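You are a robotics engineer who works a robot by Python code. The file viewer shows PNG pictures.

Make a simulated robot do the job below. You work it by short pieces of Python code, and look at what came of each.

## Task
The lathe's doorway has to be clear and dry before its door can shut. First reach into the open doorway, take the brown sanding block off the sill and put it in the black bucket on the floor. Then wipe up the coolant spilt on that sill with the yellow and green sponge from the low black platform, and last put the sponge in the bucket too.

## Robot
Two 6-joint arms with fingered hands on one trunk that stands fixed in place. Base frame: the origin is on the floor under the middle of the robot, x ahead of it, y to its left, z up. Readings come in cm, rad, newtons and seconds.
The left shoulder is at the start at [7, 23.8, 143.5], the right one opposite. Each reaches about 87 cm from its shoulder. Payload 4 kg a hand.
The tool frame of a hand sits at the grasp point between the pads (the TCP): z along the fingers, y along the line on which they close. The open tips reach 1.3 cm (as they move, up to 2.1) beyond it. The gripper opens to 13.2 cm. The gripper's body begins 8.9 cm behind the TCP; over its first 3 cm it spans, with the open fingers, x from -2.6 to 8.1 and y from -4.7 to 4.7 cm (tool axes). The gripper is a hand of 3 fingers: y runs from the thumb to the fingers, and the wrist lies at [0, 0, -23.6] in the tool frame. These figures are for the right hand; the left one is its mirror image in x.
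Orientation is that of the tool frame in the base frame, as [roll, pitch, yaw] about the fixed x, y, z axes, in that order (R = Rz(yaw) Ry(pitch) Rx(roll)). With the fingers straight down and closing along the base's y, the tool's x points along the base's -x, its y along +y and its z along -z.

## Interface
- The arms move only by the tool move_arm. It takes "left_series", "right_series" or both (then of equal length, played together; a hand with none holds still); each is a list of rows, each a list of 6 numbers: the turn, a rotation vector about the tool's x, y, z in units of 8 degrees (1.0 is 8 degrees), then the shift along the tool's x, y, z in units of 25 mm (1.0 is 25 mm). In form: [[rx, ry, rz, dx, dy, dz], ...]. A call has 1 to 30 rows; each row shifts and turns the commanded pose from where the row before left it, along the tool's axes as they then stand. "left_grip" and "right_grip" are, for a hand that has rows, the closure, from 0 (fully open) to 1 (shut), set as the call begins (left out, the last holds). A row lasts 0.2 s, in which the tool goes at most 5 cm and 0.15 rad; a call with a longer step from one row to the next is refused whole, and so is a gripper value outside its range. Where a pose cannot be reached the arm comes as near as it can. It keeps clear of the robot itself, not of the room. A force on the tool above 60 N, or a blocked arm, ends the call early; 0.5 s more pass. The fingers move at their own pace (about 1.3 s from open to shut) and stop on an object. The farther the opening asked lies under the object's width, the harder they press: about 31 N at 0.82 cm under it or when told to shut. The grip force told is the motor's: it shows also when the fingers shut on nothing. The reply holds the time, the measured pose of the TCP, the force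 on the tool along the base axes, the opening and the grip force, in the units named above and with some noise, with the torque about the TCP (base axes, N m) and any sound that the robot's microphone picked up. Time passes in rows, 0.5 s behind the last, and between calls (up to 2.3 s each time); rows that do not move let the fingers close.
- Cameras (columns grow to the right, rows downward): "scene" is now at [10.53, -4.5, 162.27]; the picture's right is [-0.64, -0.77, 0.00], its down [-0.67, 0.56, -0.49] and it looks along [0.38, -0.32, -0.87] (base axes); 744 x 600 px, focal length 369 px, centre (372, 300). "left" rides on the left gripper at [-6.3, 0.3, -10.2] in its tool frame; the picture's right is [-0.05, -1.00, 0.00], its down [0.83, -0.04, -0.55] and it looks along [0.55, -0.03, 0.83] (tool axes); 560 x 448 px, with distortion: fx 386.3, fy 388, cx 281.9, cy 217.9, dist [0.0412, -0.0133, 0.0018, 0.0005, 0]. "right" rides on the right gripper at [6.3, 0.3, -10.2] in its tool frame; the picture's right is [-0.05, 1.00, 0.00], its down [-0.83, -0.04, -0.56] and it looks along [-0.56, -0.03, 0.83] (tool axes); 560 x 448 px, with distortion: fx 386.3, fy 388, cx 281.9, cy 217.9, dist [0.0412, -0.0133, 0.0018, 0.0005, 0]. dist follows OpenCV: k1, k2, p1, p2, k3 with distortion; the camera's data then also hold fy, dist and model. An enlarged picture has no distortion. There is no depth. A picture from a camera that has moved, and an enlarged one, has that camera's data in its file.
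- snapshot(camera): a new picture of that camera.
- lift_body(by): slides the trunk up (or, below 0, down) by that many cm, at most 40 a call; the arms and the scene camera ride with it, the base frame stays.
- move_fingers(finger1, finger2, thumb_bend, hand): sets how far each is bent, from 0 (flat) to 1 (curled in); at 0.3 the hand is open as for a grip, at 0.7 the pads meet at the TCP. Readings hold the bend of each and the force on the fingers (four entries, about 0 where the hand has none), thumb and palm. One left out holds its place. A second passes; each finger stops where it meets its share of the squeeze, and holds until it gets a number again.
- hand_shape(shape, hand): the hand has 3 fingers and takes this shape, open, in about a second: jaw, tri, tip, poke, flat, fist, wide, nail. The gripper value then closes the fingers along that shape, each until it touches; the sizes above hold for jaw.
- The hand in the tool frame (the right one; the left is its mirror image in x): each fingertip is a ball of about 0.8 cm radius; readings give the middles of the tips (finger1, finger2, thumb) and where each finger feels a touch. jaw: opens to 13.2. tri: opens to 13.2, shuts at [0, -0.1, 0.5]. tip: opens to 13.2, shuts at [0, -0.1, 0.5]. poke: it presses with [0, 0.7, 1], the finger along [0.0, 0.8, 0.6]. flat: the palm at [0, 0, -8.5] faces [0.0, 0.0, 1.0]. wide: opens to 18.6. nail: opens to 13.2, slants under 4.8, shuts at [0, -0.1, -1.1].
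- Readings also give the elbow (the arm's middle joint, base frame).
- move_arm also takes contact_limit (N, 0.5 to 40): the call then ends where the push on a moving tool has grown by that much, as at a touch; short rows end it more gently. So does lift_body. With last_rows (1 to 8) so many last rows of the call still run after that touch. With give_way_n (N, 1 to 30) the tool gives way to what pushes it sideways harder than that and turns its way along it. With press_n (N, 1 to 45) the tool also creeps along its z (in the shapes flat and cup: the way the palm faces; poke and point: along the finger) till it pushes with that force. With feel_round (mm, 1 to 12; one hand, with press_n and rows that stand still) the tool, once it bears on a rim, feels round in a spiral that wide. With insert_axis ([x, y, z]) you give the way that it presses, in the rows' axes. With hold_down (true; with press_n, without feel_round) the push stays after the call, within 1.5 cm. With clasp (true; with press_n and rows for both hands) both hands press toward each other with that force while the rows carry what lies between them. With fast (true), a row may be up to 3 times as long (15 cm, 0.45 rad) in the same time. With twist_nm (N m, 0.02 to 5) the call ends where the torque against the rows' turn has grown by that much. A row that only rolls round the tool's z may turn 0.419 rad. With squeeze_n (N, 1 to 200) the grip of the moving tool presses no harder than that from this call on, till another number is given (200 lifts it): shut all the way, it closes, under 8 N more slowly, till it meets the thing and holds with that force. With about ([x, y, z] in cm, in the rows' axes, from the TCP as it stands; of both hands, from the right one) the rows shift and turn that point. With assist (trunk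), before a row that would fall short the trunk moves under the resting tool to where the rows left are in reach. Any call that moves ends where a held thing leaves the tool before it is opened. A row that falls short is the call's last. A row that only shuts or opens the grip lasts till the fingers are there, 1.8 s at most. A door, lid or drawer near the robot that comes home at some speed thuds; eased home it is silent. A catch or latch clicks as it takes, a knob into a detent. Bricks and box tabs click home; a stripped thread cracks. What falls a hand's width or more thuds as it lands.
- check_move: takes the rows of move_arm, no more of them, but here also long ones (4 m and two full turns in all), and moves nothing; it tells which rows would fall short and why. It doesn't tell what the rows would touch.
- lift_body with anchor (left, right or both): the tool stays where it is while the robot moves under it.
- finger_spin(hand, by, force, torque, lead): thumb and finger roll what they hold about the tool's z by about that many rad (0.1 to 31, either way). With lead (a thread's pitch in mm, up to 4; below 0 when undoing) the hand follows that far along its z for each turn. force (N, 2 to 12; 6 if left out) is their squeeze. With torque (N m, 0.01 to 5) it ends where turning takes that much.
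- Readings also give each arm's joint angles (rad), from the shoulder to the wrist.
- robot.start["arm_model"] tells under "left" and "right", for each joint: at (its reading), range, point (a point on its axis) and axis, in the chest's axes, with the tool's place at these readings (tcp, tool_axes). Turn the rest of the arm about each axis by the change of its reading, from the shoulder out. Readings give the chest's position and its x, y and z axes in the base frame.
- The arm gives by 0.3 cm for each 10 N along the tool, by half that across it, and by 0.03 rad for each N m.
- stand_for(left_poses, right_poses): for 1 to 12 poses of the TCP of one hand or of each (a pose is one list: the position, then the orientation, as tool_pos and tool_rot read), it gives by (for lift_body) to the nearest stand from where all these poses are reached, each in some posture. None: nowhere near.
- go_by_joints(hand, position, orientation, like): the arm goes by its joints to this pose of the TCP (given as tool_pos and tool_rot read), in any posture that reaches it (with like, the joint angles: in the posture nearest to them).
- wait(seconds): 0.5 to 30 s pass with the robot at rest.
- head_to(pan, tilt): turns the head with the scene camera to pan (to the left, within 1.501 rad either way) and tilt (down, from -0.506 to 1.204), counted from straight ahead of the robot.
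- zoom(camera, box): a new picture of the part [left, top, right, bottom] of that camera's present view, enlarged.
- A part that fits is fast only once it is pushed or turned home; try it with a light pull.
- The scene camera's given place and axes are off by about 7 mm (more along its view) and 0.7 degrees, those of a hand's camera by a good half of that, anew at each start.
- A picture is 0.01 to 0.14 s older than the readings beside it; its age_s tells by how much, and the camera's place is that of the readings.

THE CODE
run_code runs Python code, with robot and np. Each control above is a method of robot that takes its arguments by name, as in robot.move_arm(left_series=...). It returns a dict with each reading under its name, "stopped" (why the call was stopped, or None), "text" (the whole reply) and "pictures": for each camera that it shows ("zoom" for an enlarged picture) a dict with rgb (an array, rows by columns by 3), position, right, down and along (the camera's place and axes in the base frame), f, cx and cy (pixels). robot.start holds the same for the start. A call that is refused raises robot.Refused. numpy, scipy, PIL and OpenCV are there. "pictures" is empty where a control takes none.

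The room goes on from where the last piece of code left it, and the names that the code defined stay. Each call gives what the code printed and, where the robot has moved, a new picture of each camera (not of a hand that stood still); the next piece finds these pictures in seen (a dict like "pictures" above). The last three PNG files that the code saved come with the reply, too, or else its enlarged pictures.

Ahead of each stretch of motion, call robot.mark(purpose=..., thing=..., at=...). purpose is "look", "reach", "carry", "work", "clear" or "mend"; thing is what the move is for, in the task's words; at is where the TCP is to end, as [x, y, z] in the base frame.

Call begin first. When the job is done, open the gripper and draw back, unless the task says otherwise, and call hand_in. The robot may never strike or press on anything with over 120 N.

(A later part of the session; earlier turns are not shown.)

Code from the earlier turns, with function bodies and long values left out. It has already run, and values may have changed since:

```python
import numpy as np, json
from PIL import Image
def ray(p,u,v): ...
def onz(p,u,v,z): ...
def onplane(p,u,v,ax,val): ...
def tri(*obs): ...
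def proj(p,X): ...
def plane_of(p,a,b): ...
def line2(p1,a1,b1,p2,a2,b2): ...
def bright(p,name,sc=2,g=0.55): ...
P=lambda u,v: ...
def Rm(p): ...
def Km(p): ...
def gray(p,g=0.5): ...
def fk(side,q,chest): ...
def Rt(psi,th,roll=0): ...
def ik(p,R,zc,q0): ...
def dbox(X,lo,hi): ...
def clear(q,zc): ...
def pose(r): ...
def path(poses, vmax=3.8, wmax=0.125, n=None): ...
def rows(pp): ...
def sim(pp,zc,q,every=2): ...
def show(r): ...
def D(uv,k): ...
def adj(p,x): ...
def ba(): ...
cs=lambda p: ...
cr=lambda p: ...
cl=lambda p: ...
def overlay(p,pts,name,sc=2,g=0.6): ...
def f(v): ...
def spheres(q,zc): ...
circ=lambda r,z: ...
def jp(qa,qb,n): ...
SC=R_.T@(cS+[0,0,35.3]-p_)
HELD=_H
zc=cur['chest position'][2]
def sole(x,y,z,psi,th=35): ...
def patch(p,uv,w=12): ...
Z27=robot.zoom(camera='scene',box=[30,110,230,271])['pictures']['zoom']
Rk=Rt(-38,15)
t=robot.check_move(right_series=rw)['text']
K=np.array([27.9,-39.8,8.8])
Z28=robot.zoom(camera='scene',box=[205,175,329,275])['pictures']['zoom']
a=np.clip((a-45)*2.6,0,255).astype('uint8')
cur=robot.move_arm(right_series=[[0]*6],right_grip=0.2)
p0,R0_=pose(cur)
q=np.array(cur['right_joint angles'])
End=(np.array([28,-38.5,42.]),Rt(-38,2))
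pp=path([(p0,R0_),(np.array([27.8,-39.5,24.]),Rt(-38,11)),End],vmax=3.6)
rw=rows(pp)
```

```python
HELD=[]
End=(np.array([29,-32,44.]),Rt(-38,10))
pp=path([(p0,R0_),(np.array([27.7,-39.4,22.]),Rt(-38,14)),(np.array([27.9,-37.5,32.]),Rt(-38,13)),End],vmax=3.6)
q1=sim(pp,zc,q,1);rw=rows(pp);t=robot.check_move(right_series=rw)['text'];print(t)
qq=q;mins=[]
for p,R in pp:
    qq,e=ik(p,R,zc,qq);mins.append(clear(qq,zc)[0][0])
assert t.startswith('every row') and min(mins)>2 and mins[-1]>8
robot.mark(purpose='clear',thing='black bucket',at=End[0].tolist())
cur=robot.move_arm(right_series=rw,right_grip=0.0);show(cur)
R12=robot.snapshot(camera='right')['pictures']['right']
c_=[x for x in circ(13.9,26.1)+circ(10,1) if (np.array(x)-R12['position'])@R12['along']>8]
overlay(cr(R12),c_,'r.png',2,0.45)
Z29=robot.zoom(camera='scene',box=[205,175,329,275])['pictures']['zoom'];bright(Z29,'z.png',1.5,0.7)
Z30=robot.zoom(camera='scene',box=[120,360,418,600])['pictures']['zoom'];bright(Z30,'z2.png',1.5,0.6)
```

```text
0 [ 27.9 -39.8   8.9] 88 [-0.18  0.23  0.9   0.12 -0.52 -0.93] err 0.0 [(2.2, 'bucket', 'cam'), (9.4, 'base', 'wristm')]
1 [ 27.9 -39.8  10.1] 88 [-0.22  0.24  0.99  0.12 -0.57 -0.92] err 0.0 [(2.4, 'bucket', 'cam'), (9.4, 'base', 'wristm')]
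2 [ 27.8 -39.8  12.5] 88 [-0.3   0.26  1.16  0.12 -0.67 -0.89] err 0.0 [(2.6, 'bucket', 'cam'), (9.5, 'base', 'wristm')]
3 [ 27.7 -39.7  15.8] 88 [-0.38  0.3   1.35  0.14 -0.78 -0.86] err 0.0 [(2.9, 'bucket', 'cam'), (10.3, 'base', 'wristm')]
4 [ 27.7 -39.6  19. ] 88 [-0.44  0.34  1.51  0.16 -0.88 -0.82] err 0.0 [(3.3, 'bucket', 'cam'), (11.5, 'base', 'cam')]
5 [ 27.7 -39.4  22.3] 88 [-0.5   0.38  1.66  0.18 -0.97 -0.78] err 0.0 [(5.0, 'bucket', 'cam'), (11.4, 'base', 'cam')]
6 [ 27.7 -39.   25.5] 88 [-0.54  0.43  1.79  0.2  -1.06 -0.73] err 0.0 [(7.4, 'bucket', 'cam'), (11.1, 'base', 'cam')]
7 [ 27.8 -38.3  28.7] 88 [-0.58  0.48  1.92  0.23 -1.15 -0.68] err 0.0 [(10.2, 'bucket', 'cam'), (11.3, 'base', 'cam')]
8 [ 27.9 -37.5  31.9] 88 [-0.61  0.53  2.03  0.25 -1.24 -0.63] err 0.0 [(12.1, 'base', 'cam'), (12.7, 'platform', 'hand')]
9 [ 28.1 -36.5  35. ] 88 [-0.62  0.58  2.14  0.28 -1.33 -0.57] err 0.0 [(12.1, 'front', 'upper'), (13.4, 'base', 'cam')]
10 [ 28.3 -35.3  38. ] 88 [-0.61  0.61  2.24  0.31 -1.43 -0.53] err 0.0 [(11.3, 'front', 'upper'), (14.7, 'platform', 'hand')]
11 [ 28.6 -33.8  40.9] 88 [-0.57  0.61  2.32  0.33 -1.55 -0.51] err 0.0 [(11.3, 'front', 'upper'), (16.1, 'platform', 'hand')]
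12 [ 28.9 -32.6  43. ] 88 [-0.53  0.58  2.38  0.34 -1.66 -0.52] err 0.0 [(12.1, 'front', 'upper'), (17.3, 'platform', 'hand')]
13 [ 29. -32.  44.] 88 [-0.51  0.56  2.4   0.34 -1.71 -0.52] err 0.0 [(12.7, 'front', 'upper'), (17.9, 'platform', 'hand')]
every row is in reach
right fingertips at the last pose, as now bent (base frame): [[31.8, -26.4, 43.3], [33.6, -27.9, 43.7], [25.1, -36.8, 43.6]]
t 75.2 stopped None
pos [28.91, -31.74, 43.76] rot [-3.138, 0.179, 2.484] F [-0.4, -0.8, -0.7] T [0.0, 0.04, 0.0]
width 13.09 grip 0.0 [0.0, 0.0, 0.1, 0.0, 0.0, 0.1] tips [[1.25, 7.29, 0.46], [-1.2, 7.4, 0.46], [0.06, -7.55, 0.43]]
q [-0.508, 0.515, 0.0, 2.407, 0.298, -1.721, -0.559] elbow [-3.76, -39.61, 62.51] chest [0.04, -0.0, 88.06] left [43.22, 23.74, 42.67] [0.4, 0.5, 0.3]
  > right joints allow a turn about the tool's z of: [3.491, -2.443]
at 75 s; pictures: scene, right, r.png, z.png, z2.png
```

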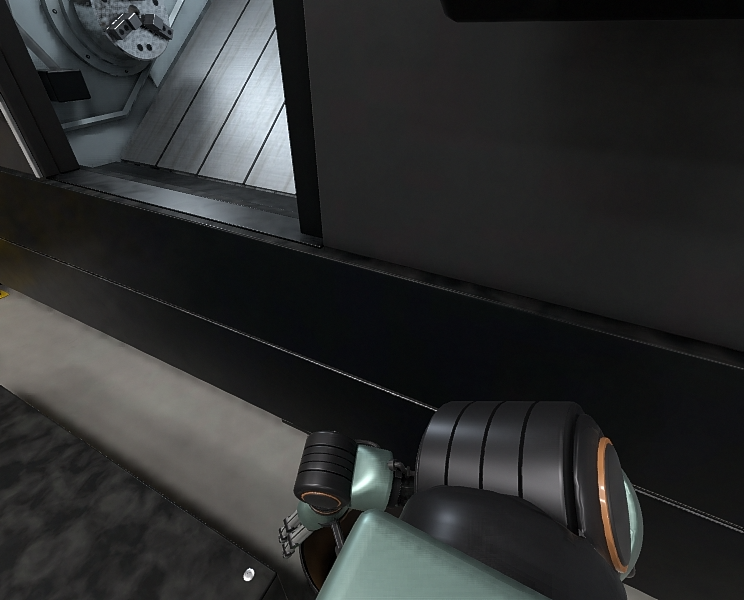

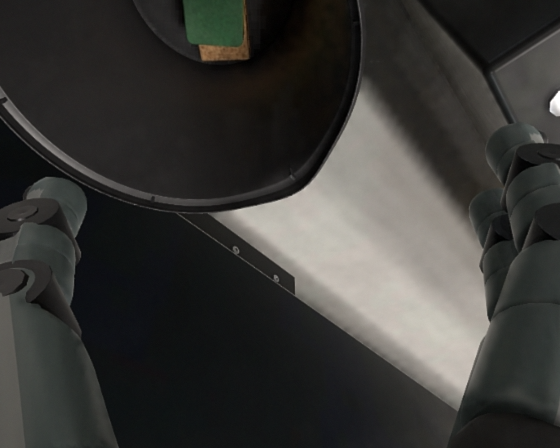

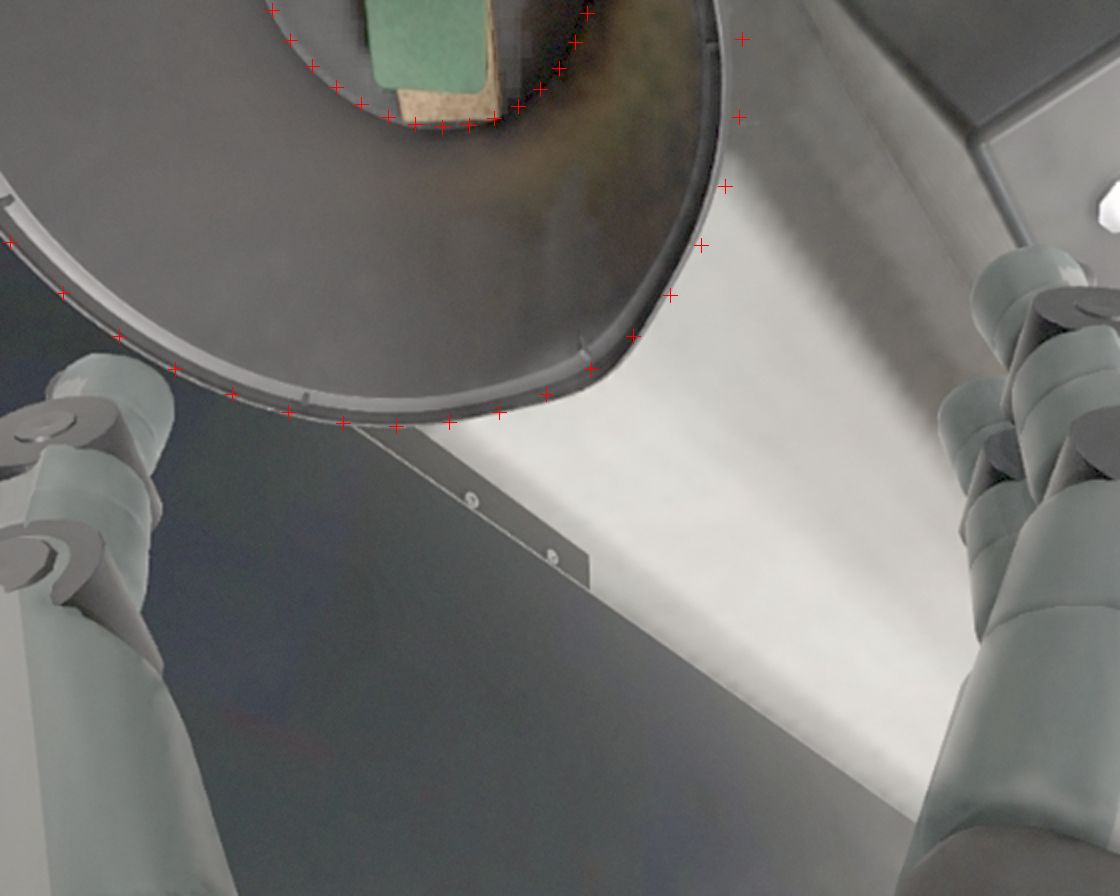

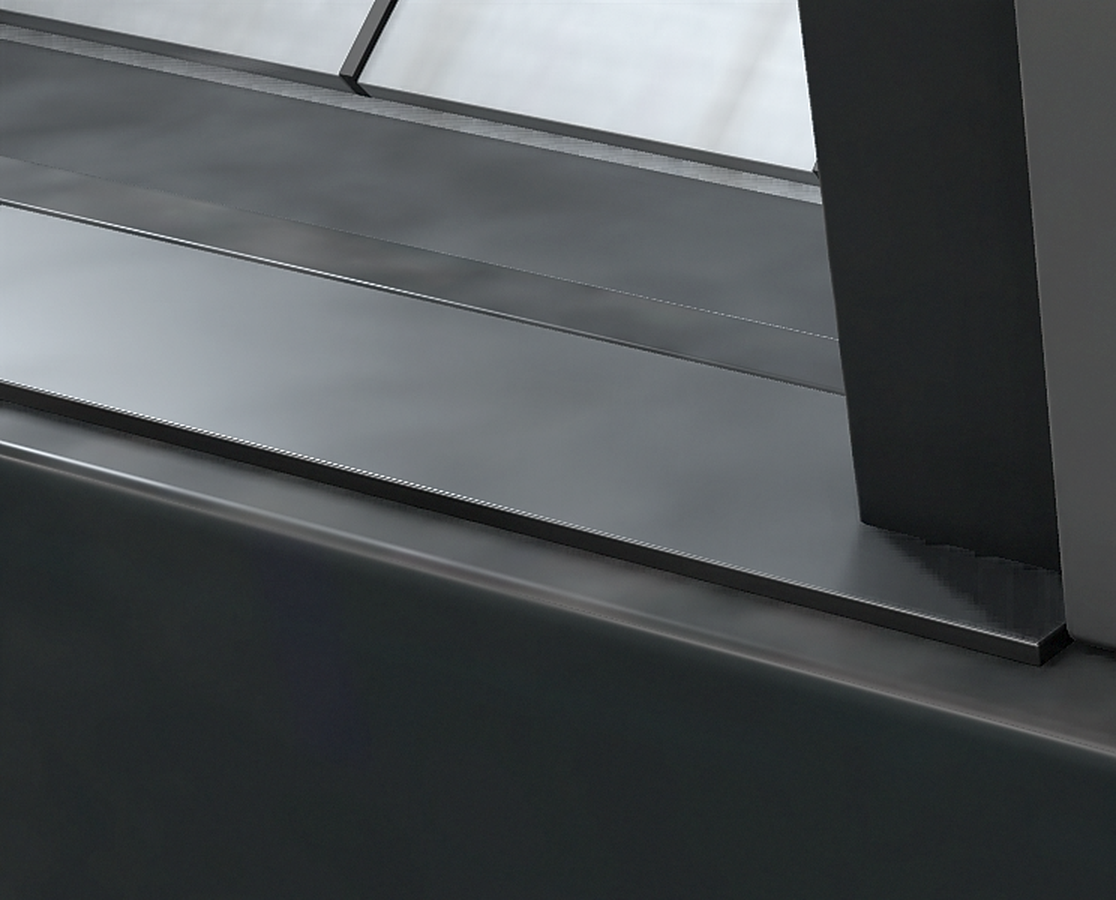

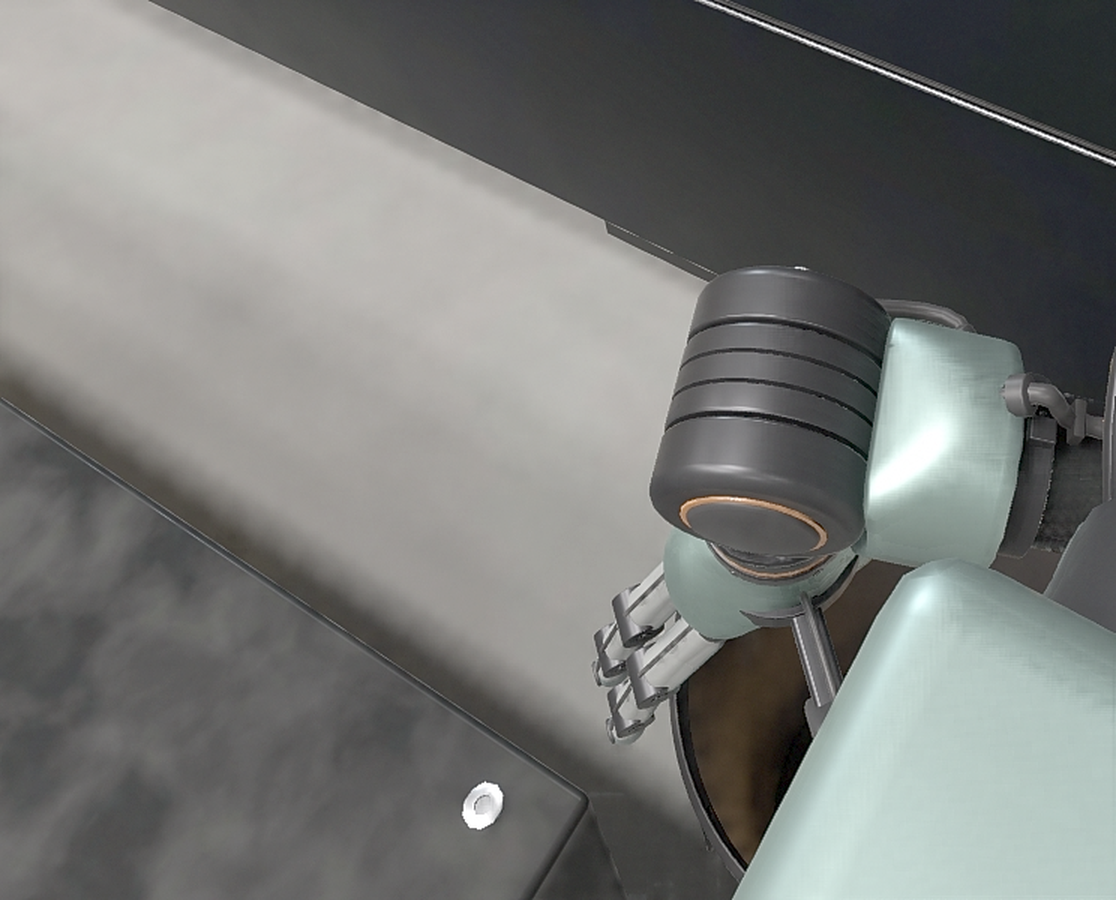

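Request:
hand_in()

```text
Handed in.
```

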